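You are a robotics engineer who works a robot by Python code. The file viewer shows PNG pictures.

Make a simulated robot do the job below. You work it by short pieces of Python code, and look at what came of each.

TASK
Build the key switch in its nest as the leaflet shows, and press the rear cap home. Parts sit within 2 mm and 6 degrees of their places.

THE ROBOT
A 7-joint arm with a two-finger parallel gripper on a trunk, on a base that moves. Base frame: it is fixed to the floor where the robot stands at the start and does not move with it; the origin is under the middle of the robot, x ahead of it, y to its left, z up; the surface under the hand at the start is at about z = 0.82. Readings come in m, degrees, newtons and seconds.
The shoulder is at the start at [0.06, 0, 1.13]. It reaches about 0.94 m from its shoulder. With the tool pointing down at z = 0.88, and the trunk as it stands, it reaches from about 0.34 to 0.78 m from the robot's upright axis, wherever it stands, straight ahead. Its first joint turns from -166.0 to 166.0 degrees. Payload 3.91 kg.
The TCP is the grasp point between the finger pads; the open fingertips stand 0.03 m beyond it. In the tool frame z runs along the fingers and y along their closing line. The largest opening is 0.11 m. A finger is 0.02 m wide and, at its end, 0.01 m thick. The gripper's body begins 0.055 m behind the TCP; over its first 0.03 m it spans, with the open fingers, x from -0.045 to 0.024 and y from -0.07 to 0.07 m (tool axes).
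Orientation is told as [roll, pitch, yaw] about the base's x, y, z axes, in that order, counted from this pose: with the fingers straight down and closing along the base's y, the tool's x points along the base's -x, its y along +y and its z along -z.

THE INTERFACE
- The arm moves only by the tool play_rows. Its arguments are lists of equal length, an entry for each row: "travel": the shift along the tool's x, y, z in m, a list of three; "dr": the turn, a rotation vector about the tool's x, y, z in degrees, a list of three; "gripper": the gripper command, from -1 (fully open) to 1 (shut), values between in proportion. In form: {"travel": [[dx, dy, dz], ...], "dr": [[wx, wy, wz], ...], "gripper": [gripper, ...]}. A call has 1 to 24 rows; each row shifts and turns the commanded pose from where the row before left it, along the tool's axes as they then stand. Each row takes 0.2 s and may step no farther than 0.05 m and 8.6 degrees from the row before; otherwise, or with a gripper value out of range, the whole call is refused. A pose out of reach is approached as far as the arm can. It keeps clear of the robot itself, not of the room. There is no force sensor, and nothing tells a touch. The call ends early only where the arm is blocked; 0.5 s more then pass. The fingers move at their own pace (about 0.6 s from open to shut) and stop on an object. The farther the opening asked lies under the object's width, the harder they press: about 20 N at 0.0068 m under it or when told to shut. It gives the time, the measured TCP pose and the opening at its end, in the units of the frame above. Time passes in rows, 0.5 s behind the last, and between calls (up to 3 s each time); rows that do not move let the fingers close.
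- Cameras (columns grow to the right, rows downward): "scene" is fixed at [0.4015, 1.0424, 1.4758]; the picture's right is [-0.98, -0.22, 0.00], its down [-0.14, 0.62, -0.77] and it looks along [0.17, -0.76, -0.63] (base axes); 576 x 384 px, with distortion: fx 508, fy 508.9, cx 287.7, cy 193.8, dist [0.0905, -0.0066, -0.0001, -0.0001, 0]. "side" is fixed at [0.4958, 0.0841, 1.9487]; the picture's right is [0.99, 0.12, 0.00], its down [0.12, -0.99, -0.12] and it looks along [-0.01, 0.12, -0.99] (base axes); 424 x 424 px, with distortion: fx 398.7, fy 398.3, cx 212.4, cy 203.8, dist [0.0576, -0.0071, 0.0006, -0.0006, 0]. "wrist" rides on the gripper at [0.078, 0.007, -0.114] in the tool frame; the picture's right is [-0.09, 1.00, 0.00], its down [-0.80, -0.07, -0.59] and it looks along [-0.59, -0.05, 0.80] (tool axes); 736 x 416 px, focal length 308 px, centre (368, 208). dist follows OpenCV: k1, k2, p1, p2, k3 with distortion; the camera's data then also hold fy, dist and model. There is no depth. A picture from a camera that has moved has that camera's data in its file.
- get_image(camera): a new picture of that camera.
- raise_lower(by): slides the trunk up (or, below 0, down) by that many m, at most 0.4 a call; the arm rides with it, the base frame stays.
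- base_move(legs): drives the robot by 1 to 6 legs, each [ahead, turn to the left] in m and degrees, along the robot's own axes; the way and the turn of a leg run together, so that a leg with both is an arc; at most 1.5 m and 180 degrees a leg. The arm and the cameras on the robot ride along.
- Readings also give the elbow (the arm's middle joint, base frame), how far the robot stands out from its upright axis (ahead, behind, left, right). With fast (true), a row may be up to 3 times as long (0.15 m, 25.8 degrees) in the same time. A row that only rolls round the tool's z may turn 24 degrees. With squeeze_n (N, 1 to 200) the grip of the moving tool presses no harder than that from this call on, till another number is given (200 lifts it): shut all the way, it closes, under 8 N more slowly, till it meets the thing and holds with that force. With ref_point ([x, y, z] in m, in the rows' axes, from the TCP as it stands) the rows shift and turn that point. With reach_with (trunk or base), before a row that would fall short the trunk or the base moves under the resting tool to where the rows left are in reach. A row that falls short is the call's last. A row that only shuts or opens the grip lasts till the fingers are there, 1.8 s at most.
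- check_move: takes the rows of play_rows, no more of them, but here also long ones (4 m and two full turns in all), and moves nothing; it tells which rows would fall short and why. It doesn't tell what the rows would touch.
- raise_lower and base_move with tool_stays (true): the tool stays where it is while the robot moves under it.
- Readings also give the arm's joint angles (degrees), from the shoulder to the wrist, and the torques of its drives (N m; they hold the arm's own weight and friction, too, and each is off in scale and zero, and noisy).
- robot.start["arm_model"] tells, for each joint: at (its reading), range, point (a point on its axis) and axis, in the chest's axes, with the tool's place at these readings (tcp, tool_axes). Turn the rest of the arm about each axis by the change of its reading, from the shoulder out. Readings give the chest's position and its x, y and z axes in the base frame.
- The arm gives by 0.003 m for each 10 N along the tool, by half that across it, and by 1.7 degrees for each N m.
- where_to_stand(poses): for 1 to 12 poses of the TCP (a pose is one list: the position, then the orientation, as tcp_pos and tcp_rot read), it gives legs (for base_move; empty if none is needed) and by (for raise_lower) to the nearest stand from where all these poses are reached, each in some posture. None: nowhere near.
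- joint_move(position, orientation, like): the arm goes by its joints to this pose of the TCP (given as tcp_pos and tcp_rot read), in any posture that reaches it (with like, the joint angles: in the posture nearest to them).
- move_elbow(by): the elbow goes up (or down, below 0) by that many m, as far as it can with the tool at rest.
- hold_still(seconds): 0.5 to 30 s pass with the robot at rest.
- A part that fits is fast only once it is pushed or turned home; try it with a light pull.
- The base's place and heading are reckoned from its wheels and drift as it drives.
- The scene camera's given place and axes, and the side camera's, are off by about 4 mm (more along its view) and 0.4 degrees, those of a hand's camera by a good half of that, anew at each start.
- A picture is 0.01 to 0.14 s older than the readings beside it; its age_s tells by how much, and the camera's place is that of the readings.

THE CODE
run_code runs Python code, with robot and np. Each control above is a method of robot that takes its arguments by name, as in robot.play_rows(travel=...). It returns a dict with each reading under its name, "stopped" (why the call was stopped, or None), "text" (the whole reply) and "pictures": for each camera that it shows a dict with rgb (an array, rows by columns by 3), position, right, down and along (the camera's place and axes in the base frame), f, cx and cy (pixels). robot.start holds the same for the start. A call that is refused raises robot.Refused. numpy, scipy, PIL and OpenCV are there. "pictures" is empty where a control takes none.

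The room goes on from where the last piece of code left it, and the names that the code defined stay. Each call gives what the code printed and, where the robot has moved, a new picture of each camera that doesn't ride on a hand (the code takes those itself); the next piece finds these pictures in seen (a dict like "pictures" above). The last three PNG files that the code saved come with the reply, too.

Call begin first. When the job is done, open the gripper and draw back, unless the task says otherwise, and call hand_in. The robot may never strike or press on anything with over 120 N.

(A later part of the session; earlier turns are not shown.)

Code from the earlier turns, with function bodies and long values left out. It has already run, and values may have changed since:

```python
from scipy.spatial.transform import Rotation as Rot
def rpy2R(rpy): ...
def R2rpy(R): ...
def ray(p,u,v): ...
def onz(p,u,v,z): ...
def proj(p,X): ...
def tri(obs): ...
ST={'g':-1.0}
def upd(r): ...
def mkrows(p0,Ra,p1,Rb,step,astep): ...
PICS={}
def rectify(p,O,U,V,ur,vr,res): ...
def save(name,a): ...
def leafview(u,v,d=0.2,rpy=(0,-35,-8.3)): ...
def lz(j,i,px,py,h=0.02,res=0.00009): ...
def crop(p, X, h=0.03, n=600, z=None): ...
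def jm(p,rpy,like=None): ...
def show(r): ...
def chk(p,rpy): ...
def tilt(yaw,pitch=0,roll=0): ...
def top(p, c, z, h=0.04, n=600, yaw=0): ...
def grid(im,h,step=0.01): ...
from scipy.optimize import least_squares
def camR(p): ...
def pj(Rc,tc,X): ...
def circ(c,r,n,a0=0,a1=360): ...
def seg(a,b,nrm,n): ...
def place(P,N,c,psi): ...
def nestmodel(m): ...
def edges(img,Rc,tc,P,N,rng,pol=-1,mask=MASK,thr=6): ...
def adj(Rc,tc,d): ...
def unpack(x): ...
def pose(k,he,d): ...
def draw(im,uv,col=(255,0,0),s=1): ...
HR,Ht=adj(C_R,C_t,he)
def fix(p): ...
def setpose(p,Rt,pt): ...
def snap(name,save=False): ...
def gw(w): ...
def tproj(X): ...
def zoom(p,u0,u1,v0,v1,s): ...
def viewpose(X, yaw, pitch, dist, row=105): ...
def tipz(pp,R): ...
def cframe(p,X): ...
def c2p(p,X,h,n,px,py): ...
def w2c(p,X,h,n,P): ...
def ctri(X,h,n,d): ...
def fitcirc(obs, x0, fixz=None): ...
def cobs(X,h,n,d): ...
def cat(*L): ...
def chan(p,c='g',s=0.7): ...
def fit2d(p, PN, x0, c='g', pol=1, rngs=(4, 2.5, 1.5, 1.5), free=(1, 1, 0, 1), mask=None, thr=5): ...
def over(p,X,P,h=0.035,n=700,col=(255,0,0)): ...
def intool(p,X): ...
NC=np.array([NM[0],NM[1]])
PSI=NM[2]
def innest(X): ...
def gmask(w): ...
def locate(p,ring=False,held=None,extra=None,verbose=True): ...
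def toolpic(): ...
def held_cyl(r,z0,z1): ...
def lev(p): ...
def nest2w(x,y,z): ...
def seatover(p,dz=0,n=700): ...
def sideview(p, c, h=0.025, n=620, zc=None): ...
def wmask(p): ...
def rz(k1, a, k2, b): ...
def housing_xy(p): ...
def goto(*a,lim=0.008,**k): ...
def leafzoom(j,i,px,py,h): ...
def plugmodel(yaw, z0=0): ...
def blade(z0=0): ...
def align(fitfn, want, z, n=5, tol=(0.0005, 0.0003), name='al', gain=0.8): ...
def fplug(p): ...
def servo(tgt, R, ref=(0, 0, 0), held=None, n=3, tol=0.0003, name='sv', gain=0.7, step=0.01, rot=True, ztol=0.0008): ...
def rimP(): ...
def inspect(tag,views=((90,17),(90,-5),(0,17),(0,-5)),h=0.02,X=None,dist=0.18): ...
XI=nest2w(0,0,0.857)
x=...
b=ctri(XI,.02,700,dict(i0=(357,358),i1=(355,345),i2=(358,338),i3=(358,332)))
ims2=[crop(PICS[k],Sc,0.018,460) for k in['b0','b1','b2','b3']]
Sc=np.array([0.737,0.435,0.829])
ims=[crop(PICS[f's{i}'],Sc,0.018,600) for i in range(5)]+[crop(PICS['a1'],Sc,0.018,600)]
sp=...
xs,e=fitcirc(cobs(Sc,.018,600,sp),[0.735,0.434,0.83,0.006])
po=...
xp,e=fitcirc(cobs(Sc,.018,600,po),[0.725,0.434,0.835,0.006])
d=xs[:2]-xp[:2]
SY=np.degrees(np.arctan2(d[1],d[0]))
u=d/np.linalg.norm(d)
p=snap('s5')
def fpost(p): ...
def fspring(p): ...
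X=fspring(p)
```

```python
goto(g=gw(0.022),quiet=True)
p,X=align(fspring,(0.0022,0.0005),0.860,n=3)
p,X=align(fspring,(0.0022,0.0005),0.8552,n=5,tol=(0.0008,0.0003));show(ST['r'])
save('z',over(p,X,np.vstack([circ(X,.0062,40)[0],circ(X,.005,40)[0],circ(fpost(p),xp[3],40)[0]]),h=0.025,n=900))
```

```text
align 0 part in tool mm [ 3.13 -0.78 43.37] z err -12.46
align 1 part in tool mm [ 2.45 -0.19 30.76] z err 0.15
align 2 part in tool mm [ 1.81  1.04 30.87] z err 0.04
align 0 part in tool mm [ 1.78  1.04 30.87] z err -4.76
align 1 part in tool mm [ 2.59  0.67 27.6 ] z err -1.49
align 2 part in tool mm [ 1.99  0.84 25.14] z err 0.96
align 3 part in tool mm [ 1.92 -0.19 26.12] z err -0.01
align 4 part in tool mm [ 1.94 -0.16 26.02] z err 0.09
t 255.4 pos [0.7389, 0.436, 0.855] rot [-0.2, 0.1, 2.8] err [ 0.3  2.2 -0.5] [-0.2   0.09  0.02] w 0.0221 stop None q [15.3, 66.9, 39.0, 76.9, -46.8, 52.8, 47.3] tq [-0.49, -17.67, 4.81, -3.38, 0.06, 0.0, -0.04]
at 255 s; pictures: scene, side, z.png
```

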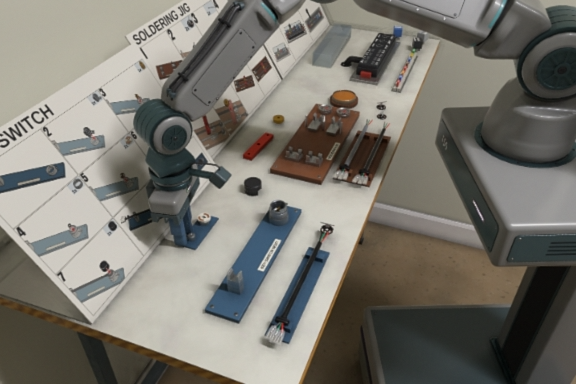

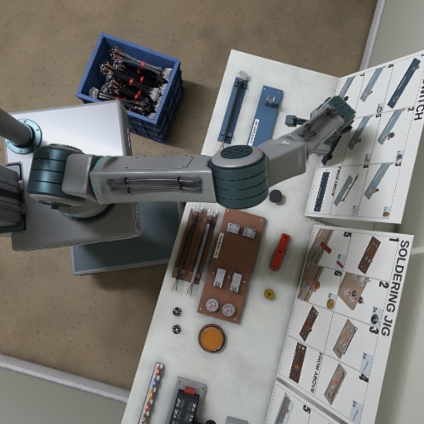

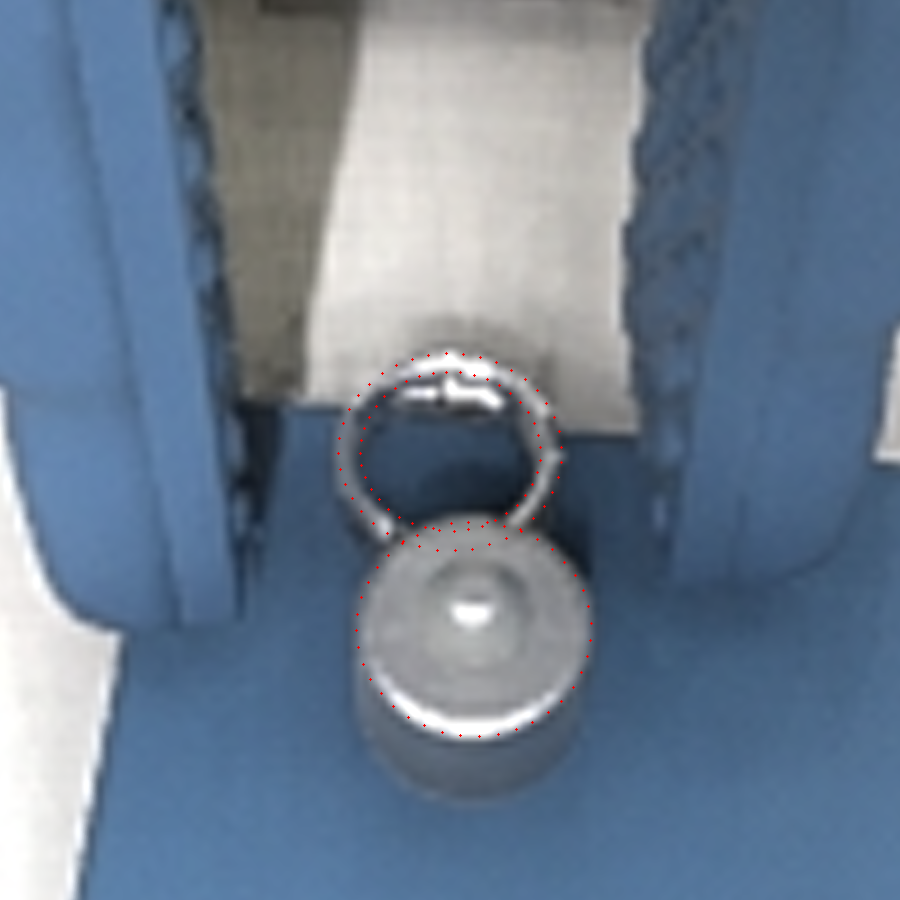

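```python
out=[]
goto(g=gw(0.016),pad=2,squeeze_n=5)
goto(g=1,pad=7);p=snap('s6');out.append(over(p,X,None,h=0.018,n=600));print(p['pt'],intool(p,fpost(p))*1e3)
goto(ST['cp']+[0.0005,0,0.004],step=0.002,pad=1);p=snap('s7');out.append(over(p,X,None,h=0.018,n=600))
goto(ST['cp']+[0,0,0.016],step=0.004,pad=1);p=snap('s8');out.append(over(p,X+[0,0,0.02],None,h=0.018,n=600))
save('z',np.hstack(out))
```

```text
t 256.4 pos [0.7391, 0.4359, 0.8548] rot [-0.2, 0.1, 2.8] err [ 0.5  2.1 -0.7] [-0.2   0.09  0.02] w 0.0164 stop None q [15.2, 66.9, 39.0, 76.9, -46.8, 52.8, 47.3] tq [-0.5, -17.7, 4.75, -3.46, 0.05, 0.0, -0.04]
t 258.6 pos [0.7392, 0.436, 0.8546] rot [-0.2, 0.1, 2.8] err [ 0.6  2.2 -0.9] [-0.2   0.09  0.02] w 0.012 stop None q [15.2, 66.9, 39.0, 76.8, -46.8, 52.9, 47.3] tq [-0.49, -17.63, 4.88, -3.47, 0.07, -0.01, -0.05]
[0.7387 0.4361 0.8547] [15.2254 -0.0573 20.7118]
t 259.5 pos [0.7383, 0.4345, 0.8594] rot [-0.2, 0.1, 2.8] err [-0.8  0.7 -0.1] [-0.2   0.09  0.02] w 0.012 stop None q [15.4, 66.5, 39.1, 77.0, -46.5, 53.1, 47.1] tq [-0.5, -17.85, 4.98, -3.4, 0.09, 0.08, -0.07]
t 260.7 pos [0.7404, 0.436, 0.8758] rot [-0.2, 0.1, 2.8] err [1.3 2.2 0.3] [-0.2   0.09  0.02] w 0.012 stop None q [16.2, 65.6, 40.9, 77.0, -47.0, 55.0, 47.3] tq [-0.69, -17.63, 4.92, -3.58, 0.14, 0.05, -0.07]
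at 261 s; pictures: scene, side, z.png
```

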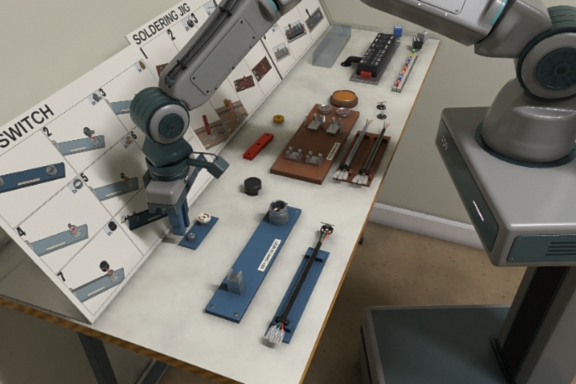

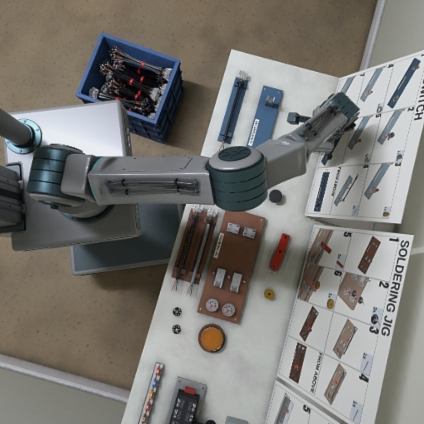

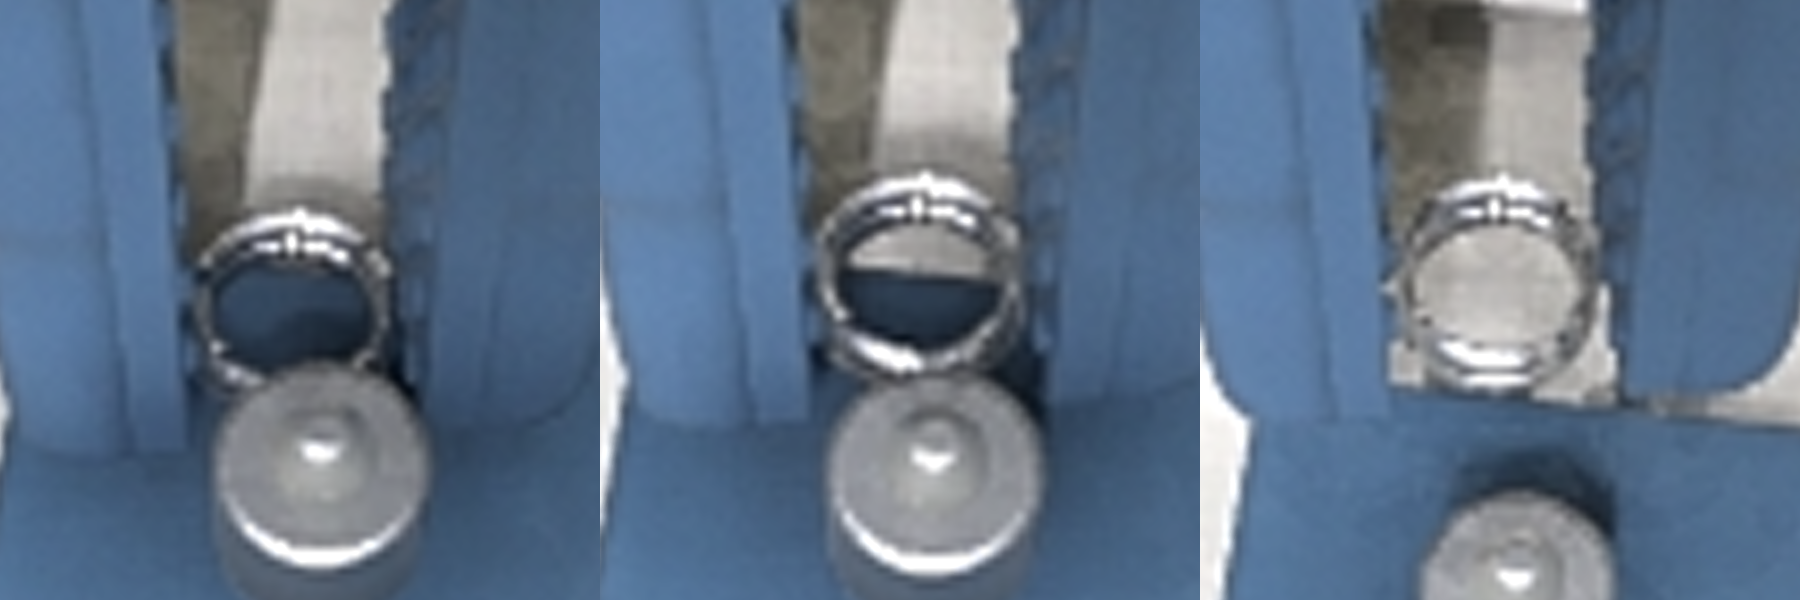

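```python
goto([0.725,0.44,0.93],step=0.015,quiet=True)
goto([0.66,0.44,0.93],R=tilt(30),step=0.02,pad=1);snap('s9')
goto([NC[0]+0.01,NC[1]+0.06,0.93],R=tilt(PSI+90),step=0.02,pad=1);snap('s10')
def springP(x,y,zt,h=0.005):
    return np.vstack([circ([x,y,zt],.0062,40)[0],circ([x,y,zt],.005,40)[0],circ([x,y,zt-h],.0062,20,100,260)[0],circ([x,y,zt-h],.005,16,-70,70)[0]])
SP=np.array([-0.002,0.0005,-0.0258])
save('z',np.vstack([np.hstack([over(lev(PICS[k]),SP-[0,0,0.002],P,h=0.011,n=460) for k in['s6','s8','s9','s10']]) for P in(None,springP(*SP))]))
```

```text
t 263.3 pos [0.6608, 0.4418, 0.9313] rot [-0.2, 0.4, 30.0] err [0.8 1.8 1.3] [-0.37  0.25  0.  ] w 0.012 stop None q [21.3, 55.1, 48.1, 95.6, -49.7, 53.5, 31.3] tq [-1.0, -15.11, 5.49, -3.5, 0.13, 0.1, -0.01]
t 265.1 pos [0.5901, 0.415, 0.9316] rot [-0.1, 0.0, 81.5] err [-1.3 -0.2  1.6] [-0.01 -0.1   0.1 ] w 0.012 stop None q [31.0, 53.4, 57.5, 112.0, -60.2, 51.4, -7.4] tq [-0.64, -12.74, 5.93, -2.78, 0.12, 0.1, -0.08]
at 265 s; pictures: scene, side, z.png
```

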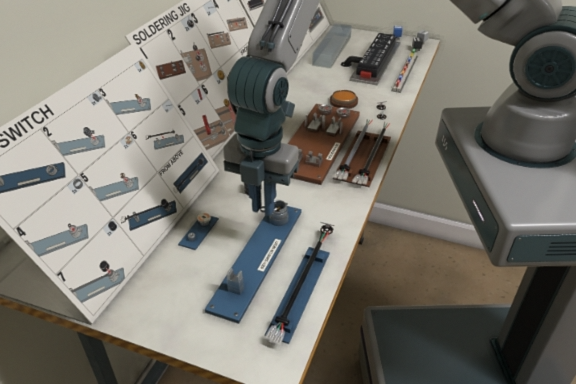

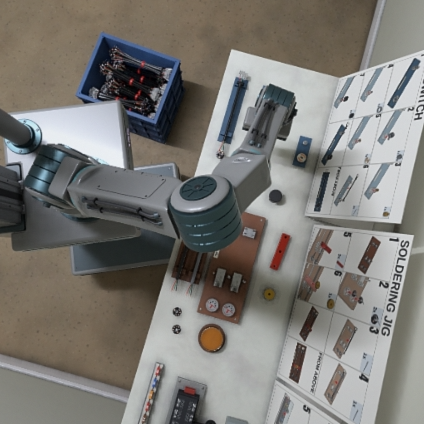

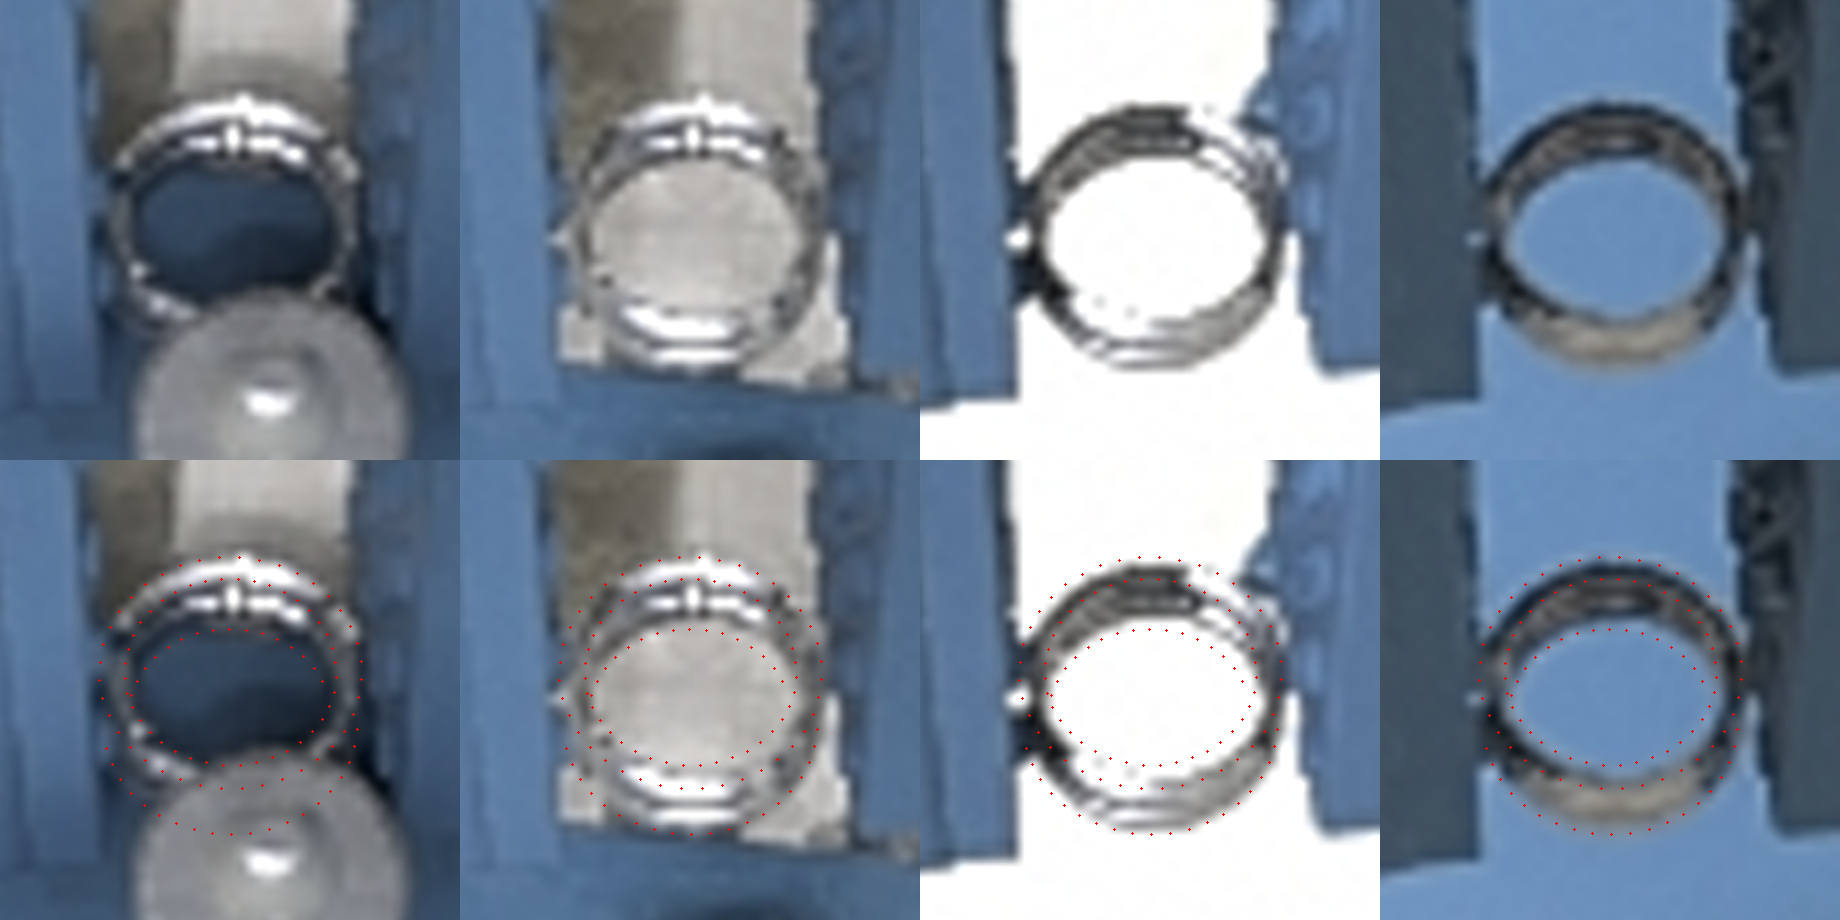

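```python
goto([NC[0],NC[1]+0.002,0.925],step=0.02,quiet=True)
ST['off']=np.array([-.001,-.0008,-0.0005])
ref=[0.0021,0.0002,0.028]
BX,BY=0.00055,-0.00055
p=servo(nest2w(BX,BY,0.875),tilt(PSI+90),ref=ref,n=2,rot=False,step=0.006)
p=servo(nest2w(BX,BY,0.8688),tilt(PSI+90),ref=ref,n=6,rot=False,step=0.002,tol=0.00025,gain=0.6)
show(ST['r'])
P=np.vstack([rimP(),place(blade(),blade(),nest2w(BX,BY,0.832),PSI+90)[0]])
save('z',np.hstack([over(p,nest2w(0,-0.008,0.855),P,h=0.04,n=800),over(lev(p),SP-[0,0,0.002],springP(*SP),h=0.015,n=800)]))
```

```text
servo 0 err nest mm [-0.54 -0.55 -0.28] rot [-0.03  0.11  0.06] off [-1.  -0.8 -0.5] w 0.012 tq2 -12.98
servo 1 err nest mm [-0.15  0.86  1.04] rot [0.01 0.17 0.07] off [-1.4 -1.1 -0.7] w 0.012 tq2 -12.54
servo 0 err nest mm [-0.1   0.33  0.35] rot [ 0.    0.16 -0.01] off [-1.4 -1.1 -0.7] w 0.012 tq2 -12.77
servo 1 err nest mm [ 0.29 -0.53 -0.11] rot [ 0.02  0.2  -0.03] off [-1.5 -0.9 -0.5] w 0.012 tq2 -12.61
servo 2 err nest mm [ 0.28 -0.55 -0.11] rot [ 0.02  0.2  -0.03] off [-1.3 -1.3 -0.6] w 0.012 tq2 -12.75
servo 3 err nest mm [-0.15  0.36  0.09] rot [ 0.01  0.18 -0.03] off [-1.2 -1.6 -0.6] w 0.012 tq2 -12.76
servo 4 err nest mm [-0.16  0.35  0.02] rot [ 0.01  0.18 -0.02] off [-1.3 -1.4 -0.6] w 0.012 tq2 -12.68
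servo 5 err nest mm [-0.17  0.33  0.07] rot [ 0.01  0.18 -0.02] off [-1.3 -1.2 -0.6] w 0.012 tq2 -12.72
t 272.9 pos [0.5804, 0.3567, 0.8977] rot [-0.1, 0.0, 81.6] err [-0.6  1.2  1.5] [-0.01 -0.1   0.2 ] w 0.012 stop None q [37.2, 54.3, 54.2, 118.4, -66.6, 46.0, -6.9] tq [-0.47, -12.72, 5.47, -2.03, 0.06, 0.01, -0.05]
at 273 s; pictures: scene, side, z.png
```

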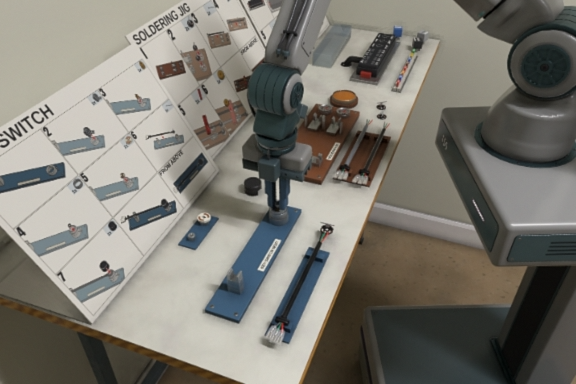

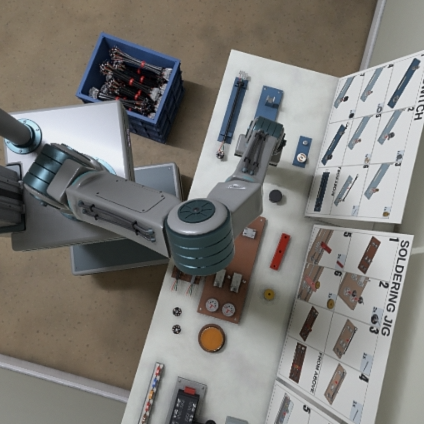

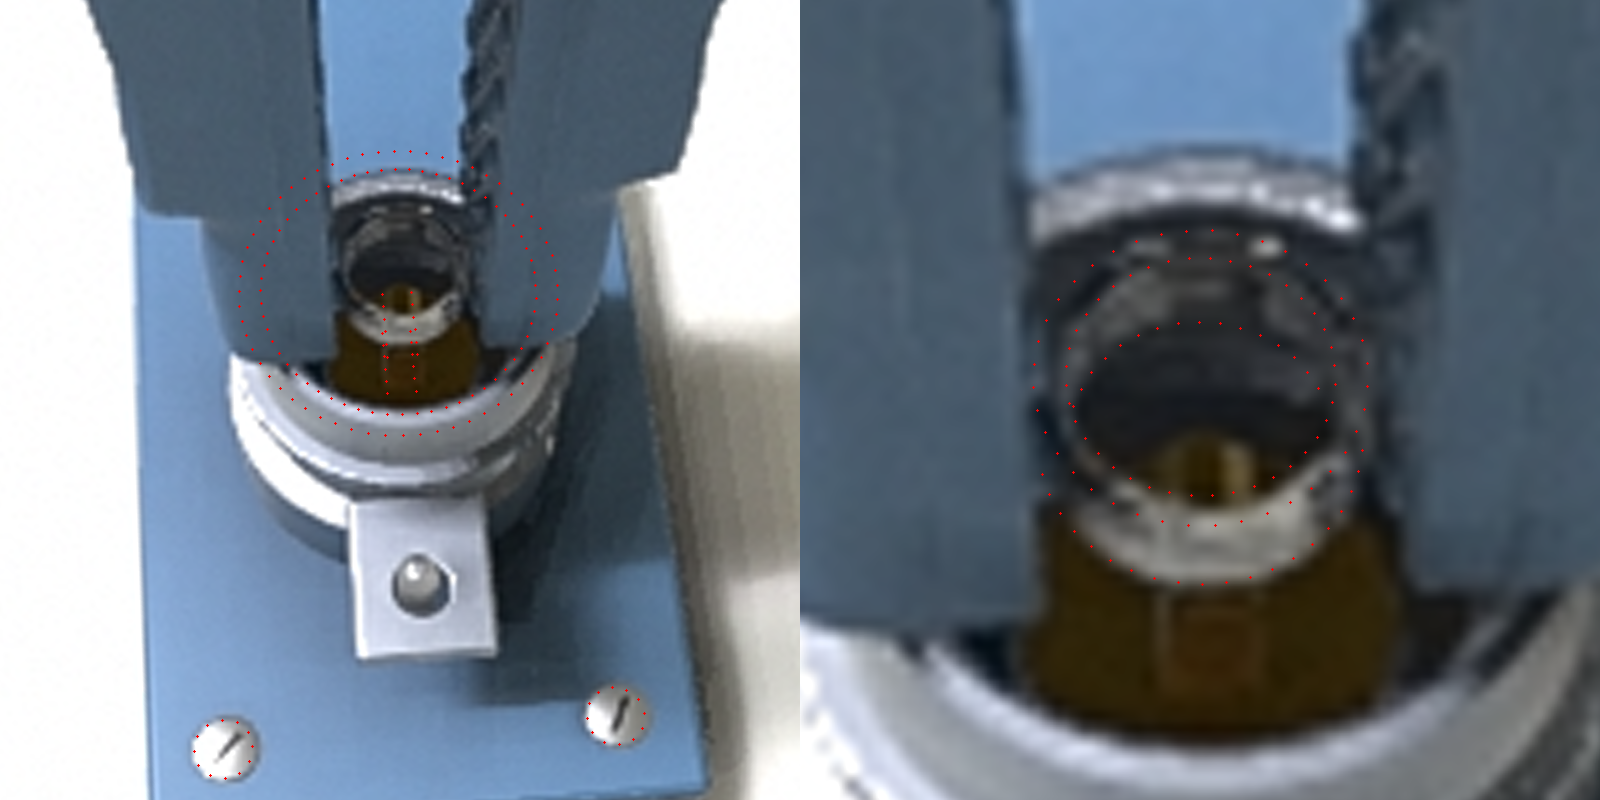

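```python
goto(g=gw(0.017),pad=3)
goto(ST['cp']+[0,0,0.02],step=0.007,quiet=True)
goto(g=gw(0.07),quiet=True,pad=1)
save('z',inspect('j'))
```

```text
t 274.1 pos [0.5805, 0.3568, 0.8976] rot [-0.1, 0.0, 81.6] err [-0.5  1.3  1.4] [-0.01 -0.1   0.2 ] w 0.017 stop None q [37.2, 54.4, 54.2, 118.4, -66.6, 46.0, -6.9] tq [-0.54, -12.85, 5.53, -1.98, 0.05, -0.01, -0.03]
t 282.9 pos [0.5972, 0.3503, 0.9162] rot [0.1, -4.9, -8.7] err [ 0.3  0.5 -0.2] [ 0.11  0.08 -0.1 ] w 0.0695 stop None q [22.5, 40.1, 33.3, 119.0, -49.5, 30.7, 71.1] tq [-0.95, -12.94, 2.63, -2.82, 0.01, -0.09, -0.01]
at 283 s; pictures: scene, side, z.png
```

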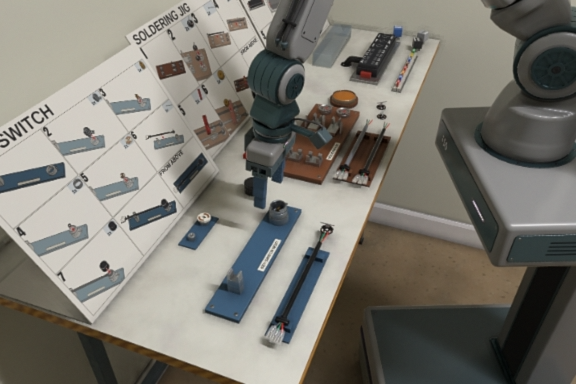

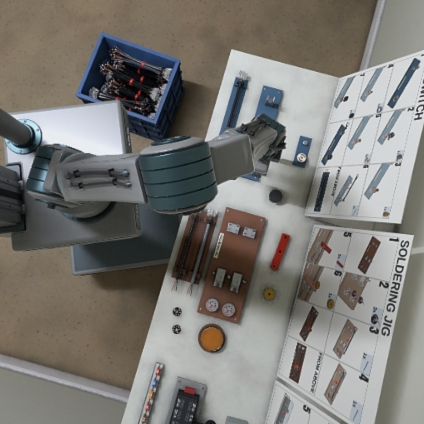

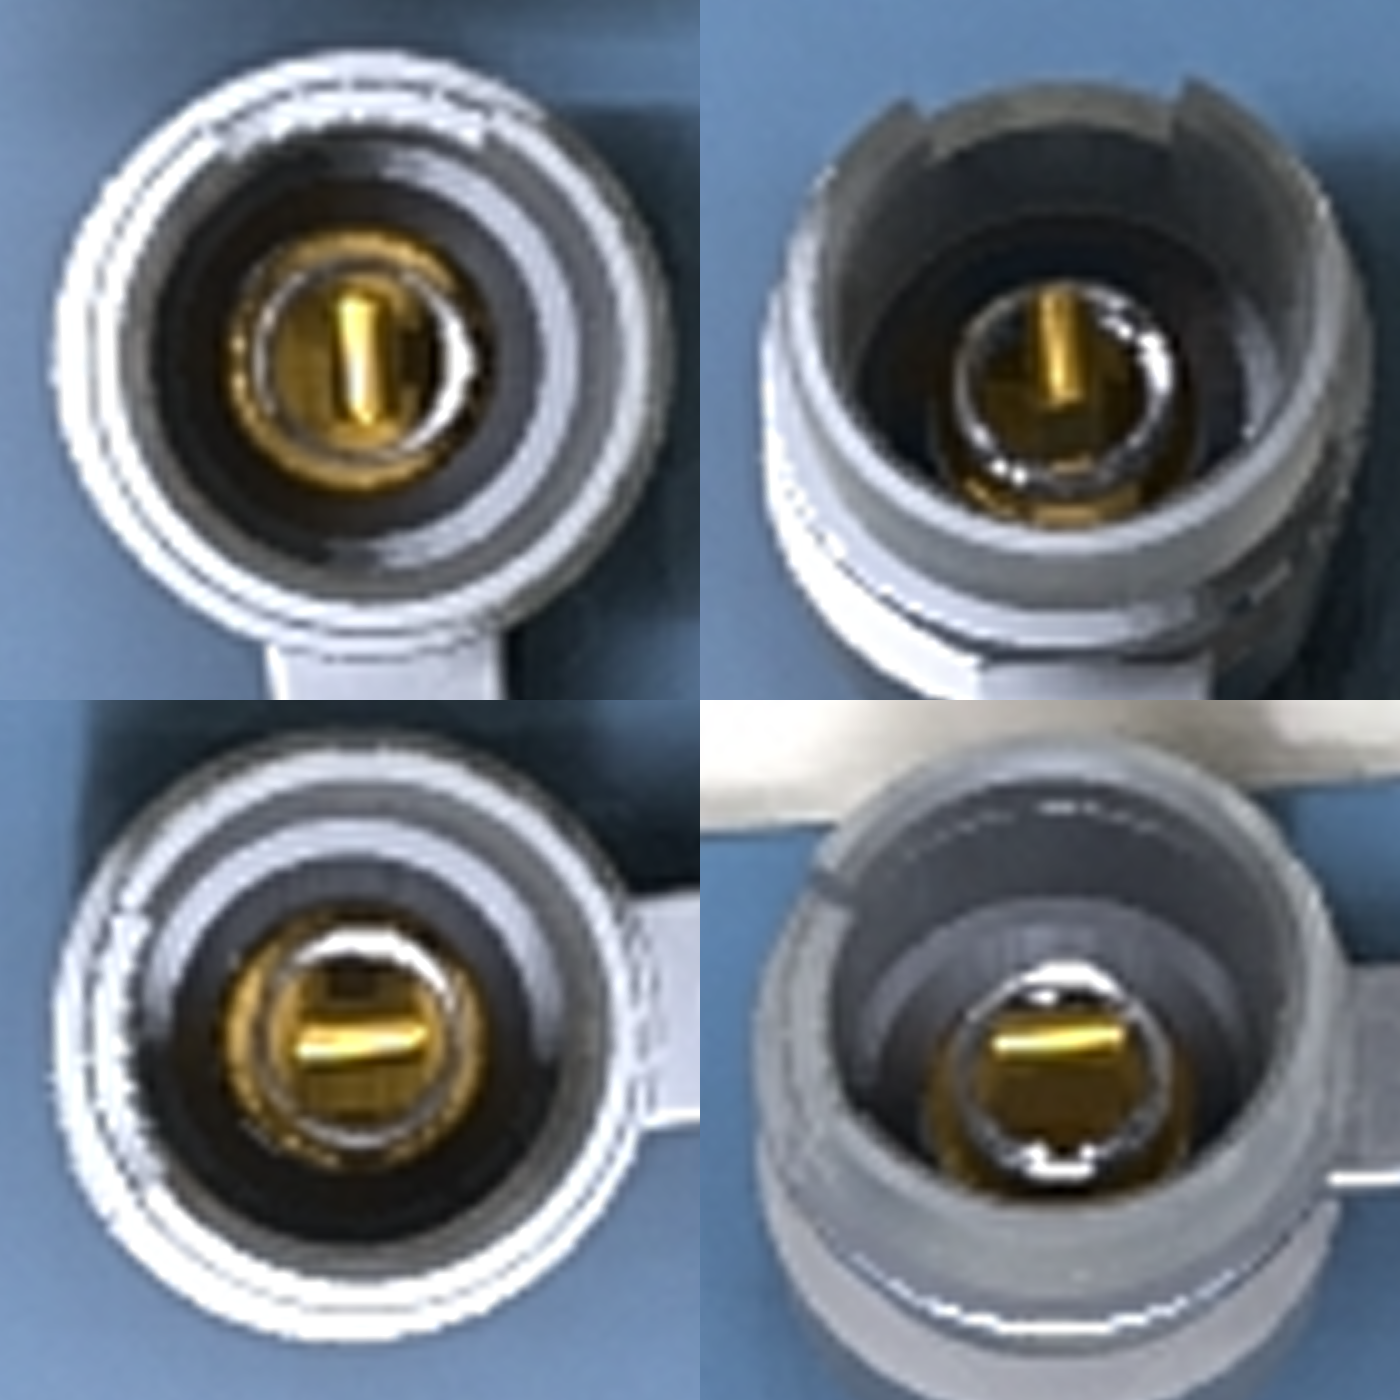

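```python
goto([0.66,0.38,0.93],R=tilt(-8.6),g=gw(0.05),quiet=True)
Rc_=np.array([0.7165,0.3885,0.838])
for i,(y,pi,dist,row) in enumerate([(-20,15,0.178,105),(-20,-30,0.175,100),(-90,-40,0.175,100),(-90,0,0.175,100),(60,0,0.175,100),(60,-30,0.175,100)]):
    pp,R=viewpose(Rc_,y,pi,dist,row);print(pp,tipz(pp,R))
    goto(pp,R=R,pad=2,quiet=True);p=snap(f'r{i}')
show(ST['r'])
ims=[crop(PICS[f'r{i}'],Rc_,0.018,600) for i in range(6)]
save('z',np.vstack([np.hstack(ims[:3]),np.hstack(ims[3:])]))
```

```text
[0.7489 0.3734 0.8863] 0.8546908069349676
[0.7106 0.3871 0.8971] 0.8661643692318588
[0.7131 0.4037 0.8954] 0.8659661739099253
[0.7131 0.3633 0.8917] 0.8617297084097053
[0.732  0.4087 0.8917] 0.8617297084097053
[0.7169 0.3825 0.8971] 0.8661643692318588
t 297.5 pos [0.7179, 0.3835, 0.8973] rot [-0.2, -29.6, 59.6] err [1.  1.  0.2] [-0.43  0.05 -0.5 ] w 0.0507 stop None q [41.7, 61.8, 51.9, 104.3, -63.1, 20.2, -3.0] tq [-1.03, -14.96, 6.42, -2.24, 0.03, -0.65, -0.01]
at 298 s; pictures: scene, side, z.png
```

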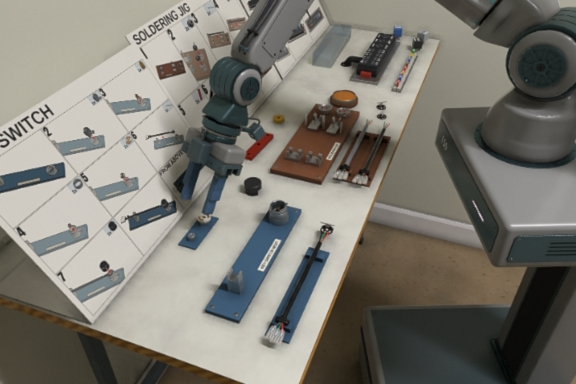

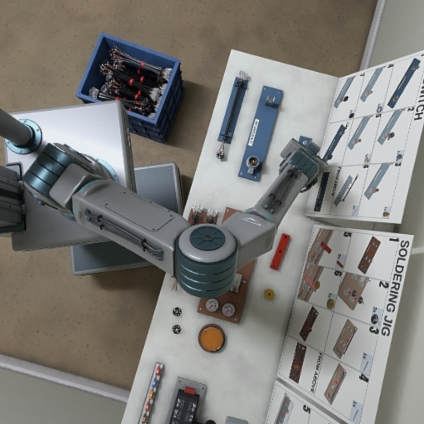

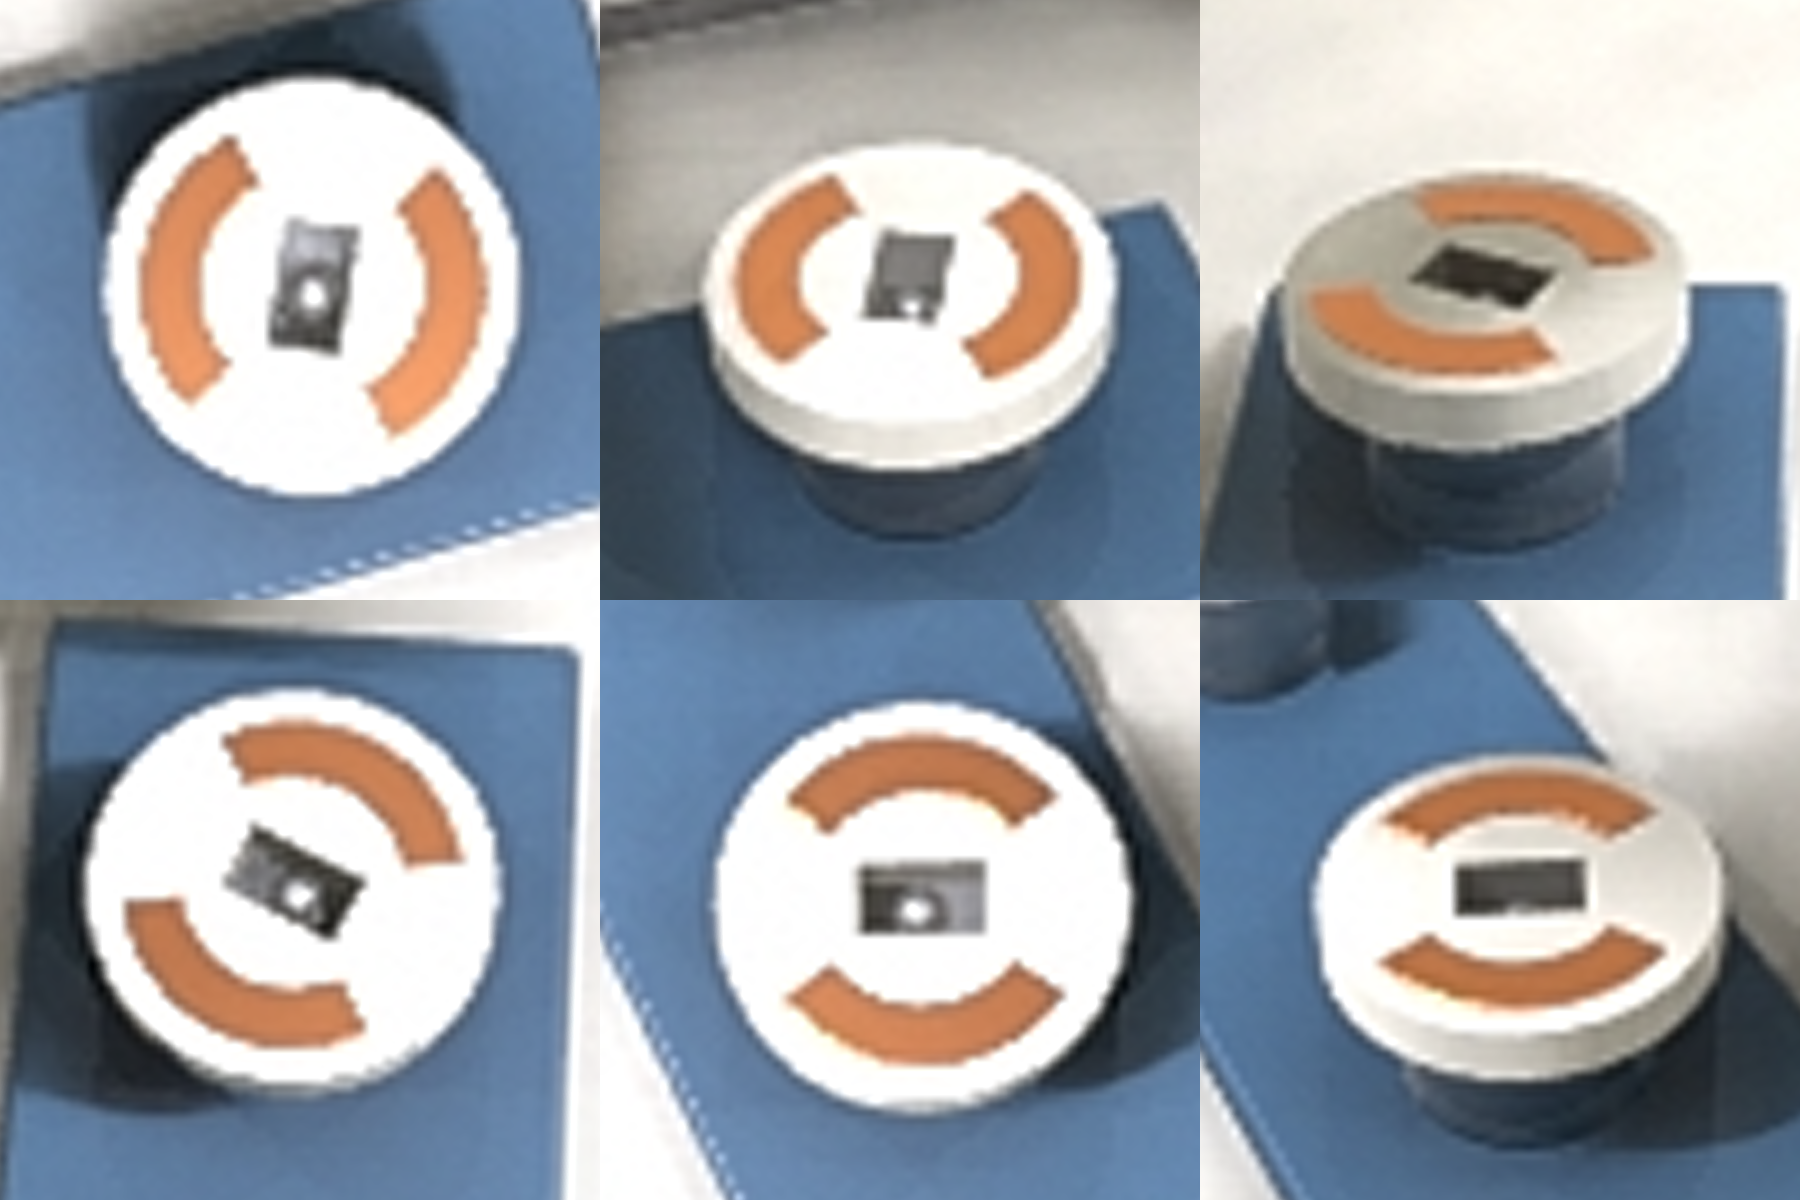

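```python
def neg(t): return t[0],-t[1]
def rotormodel(m,slot=True):
    ri,ro,sp,a,b=m[:5]
    L=[]
    for c in(90,270):
        L+= [circ([0,0,0],ro,16,c-sp+6,c+sp-6),neg(circ([0,0,0],ri,12,c-sp+8,c+sp-8))]
        for s in(-1,1):
            t=np.radians(c+s*sp);u=np.array([np.cos(t),np.sin(t),0]);L.append(seg(u*(ri+.0006),u*(ro-.0006),s*np.array([-u[1],u[0],0]),4))
    if slot:
        L+=[seg([-a*.8,b,0],[a*.8,b,0],[0,1,0],6),seg([-a*.8,-b,0],[a*.8,-b,0],[0,-1,0],6),seg([a,-b*.7,0],[a,b*.7,0],[1,0,0],4),seg([-a,-b*.7,0],[-a,b*.7,0],[-1,0,0],4)]
    return cat(*L)
def multifit(keys,model,m0,x0,c='b',pol=1,rngs=(4,2.5,1.5,1.2),msc=None,sig=(.0006,.002),usemask=True):
    ps=[PICS[k] for k in keys];im=[chan(p,c,0.6) for p in ps];nm=len(m0);nv=len(ps)
    x=np.concatenate([m0,x0,np.zeros(6*nv)]);sg=np.array([sig[0]]*3+[sig[1]]*3)
    sc=np.concatenate([msc,[1e-3]*3+[1.],np.tile(sg,nv)])
    def cp(p,d):
        Rt=Rot.from_rotvec(d[3:]).as_matrix()@p['Rt'];pt=p['pt']+d[:3];return Rt@HR,pt+Rt@Ht
    def un(x): return place(*model(x[:nm]),x[nm:nm+3],x[nm+3]),x[nm+4:].reshape(nv,6)
    for rng in rngs:
        (P,N),D=un(x);O=[edges(im[i],*cp(p,D[i]),P,N,rng,pol,gmask(p['w']) if usemask else None) for i,p in enumerate(ps)]
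        def f(x):
            (P,N),D=un(x);e=np.concatenate([((pj(*cp(p,D[i]),P[O[i][0]])-O[i][1][O[i][0]])*O[i][2][O[i][0]]).sum(1) for i,p in enumerate(ps)])/0.25
            k=4 if rng>2 else 1.5
            return np.concatenate([np.sign(e)*k*np.sqrt(np.log1p((e/k)**2)),(D/sg).ravel()])
        s=least_squares(f,x,x_scale=sc,max_nfev=25);x=s.x
    print('n',sum(o[0].sum() for o in O),'med px',np.median(np.abs(s.fun))*0.25)
    return x[:nm],x[nm:nm+4],x[nm+4:].reshape(nv,6)
c0=ctri(Rc_,.018,600,dict(r0=(313,287),r1=(309,277),r2=(283,277),r3=(293,281),r4=(322,297),r5=(320,287)));print(c0)
RM,RX,DD=multifit([f'r{i}' for i in range(6)],rotormodel,[.007,.0103,52,.0039,.0023],list(c0[0])+[-33],msc=[1e-3,1e-3,1,1e-3,1e-3])
print(RM,RX);print(DD*1e3)
ims=[]
for i in[0,2,4]:
    p=dict(PICS[f'r{i}']);setpose(p,Rot.from_rotvec(DD[i,3:]).as_matrix()@p['Rt'],p['pt']+DD[i,:3])
    ims.append(over(p,Rc_,np.vstack([place(*rotormodel(RM),RX[:3],RX[3])[0],circ(RX[:3],.0123,60)[0],circ(RX[:3]-[0,0,.004],.0123,60)[0]]),h=0.018,n=600))
save('z',np.hstack(ims))
```

```text
(array([0.7172, 0.3876, 0.8392]), [0.34, 0.17, 0.24, 0.32, 0.32, 0.24])
n 542 med px 0.1309871838926897
[ 0.0066  0.0103 54.1958  0.0038  0.0022] [  0.7172   0.3878   0.8392 -33.6672]
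[[ 0.285   0.2421 -0.3495  0.0977 -0.3267 -0.0088]
 [ 0.5967 -0.0882 -0.4751  0.866   0.309  -0.4753]
 [-0.2239 -0.2943 -0.3366 -1.1665  0.3673 -0.6634]
 [ 0.2996  0.2693  0.5048  0.118  -0.3882 -0.4977]
 [-0.3704  0.0944  0.466  -0.302   0.2324  0.2847]
 [-0.5825 -0.2168  0.1935  0.6089 -1.5112  1.0352]]
at 298 s; pictures: z.png
```

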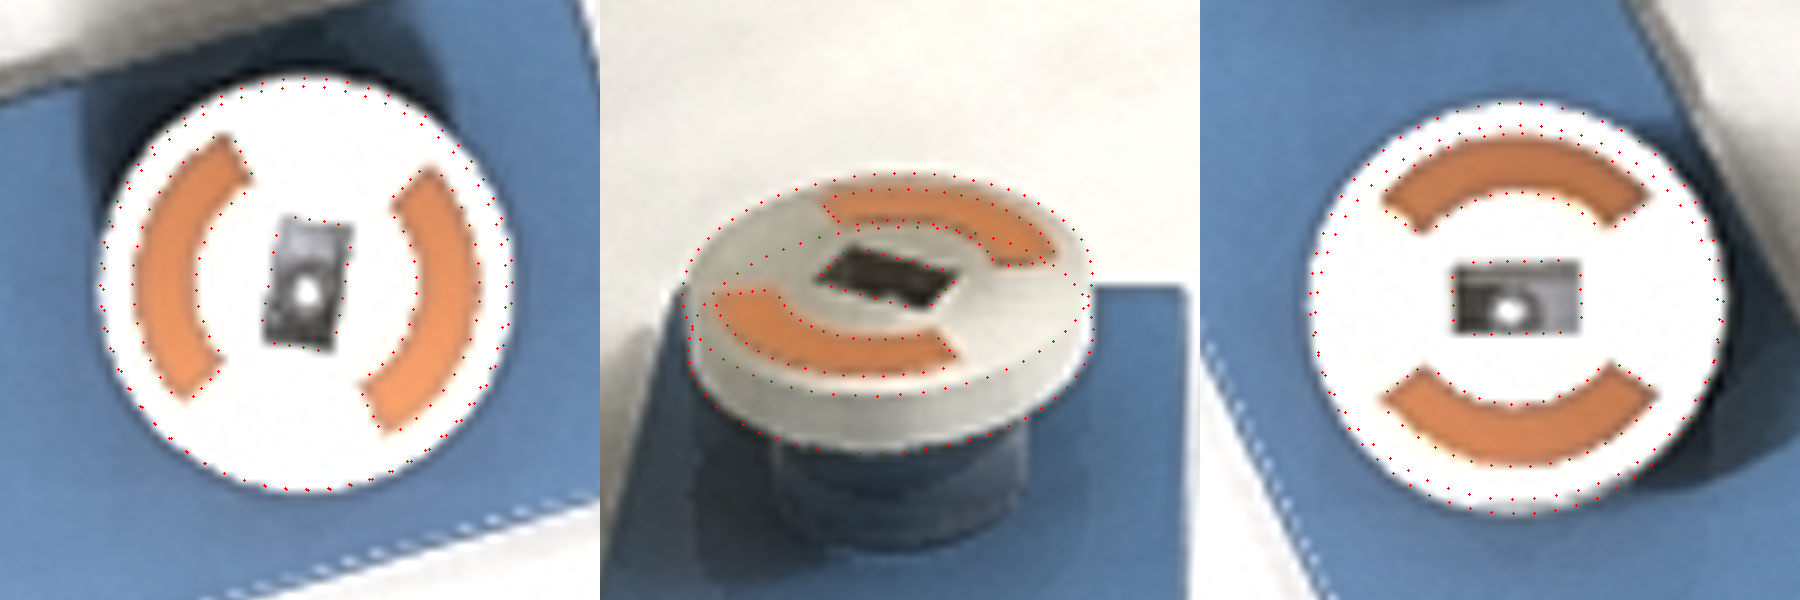

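```python
RY=RX[3]+90
def frotor_full(p,x0=None,free=(1,1,0,1)):
    x,q=fit2d(p,rotormodel(RM),RX if x0 is None else x0,c='b',pol=1,free=free,mask=gmask(p['w']),rngs=(4,2.5,1.5,1.2));return x,q
def frotor(p): return frotor_full(p)[0][:3]
goto([RX[0],RX[1],0.895],R=tilt(RY),g=gw(0.036),quiet=True)
goto([RX[0],RX[1],0.877],step=0.008,pad=2)
p,X=align(frotor,(0.0,0.0005),0.877,n=2)
p,X=align(frotor,(0.0,0.0005),0.8660,n=6,tol=(0.0008,0.0003));show(ST['r']);print(frotor_full(p),R2rpy(p['Rt']))
ims=[grid(top(PICS[k],nest2w(0,0,0),0.857,0.008,450,PSI),0.008,0.002) for k in['j0','j1','j2','j3']]
save('z2',np.hstack(ims))
save('z',over(p,X,np.vstack([circ(X,.0123,60)[0],place(*rotormodel(RM),X,RX[3])[0]]),h=0.028,n=900))
```

```text
t 299.9 pos [0.718, 0.388, 0.8775] rot [0.1, -0.1, 56.5] err [0.8 0.2 0.5] [0.14 0.03 0.17] w 0.0357 stop None q [25.9, 64.1, 47.1, 87.3, -54.6, 53.7, -2.4] tq [-0.23, -16.69, 5.83, -2.72, 0.03, -0.01, -0.02]
align 0 part in tool mm [ 1.09  1.33 38.16] z err -0.36
align 1 part in tool mm [ 0.25  0.19 37.92] z err -0.12
align 0 part in tool mm [ 0.25  0.2  37.92] z err -11.12
align 1 part in tool mm [-0.51 -0.35 26.8 ] z err -0.0
align 2 part in tool mm [ 0.47  0.68 26.2 ] z err 0.6
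t 302.4 pos [0.7167, 0.3873, 0.8648] rot [0.1, -0.1, 56.5] err [-0.4  0.2 -0.9] [0.14 0.03 0.17] w 0.0357 stop None q [25.8, 65.4, 46.8, 87.3, -55.9, 53.0, -1.7] tq [-0.6, -16.59, 5.74, -2.67, 0.06, -0.01, -0.03]
(array([  0.7164,   0.3878,   0.8392, -33.6114]), (92, 92, 0.16)) [ 0.1188 -0.0978 56.4655]
at 302 s; pictures: scene, side, z2.png, z.png
```

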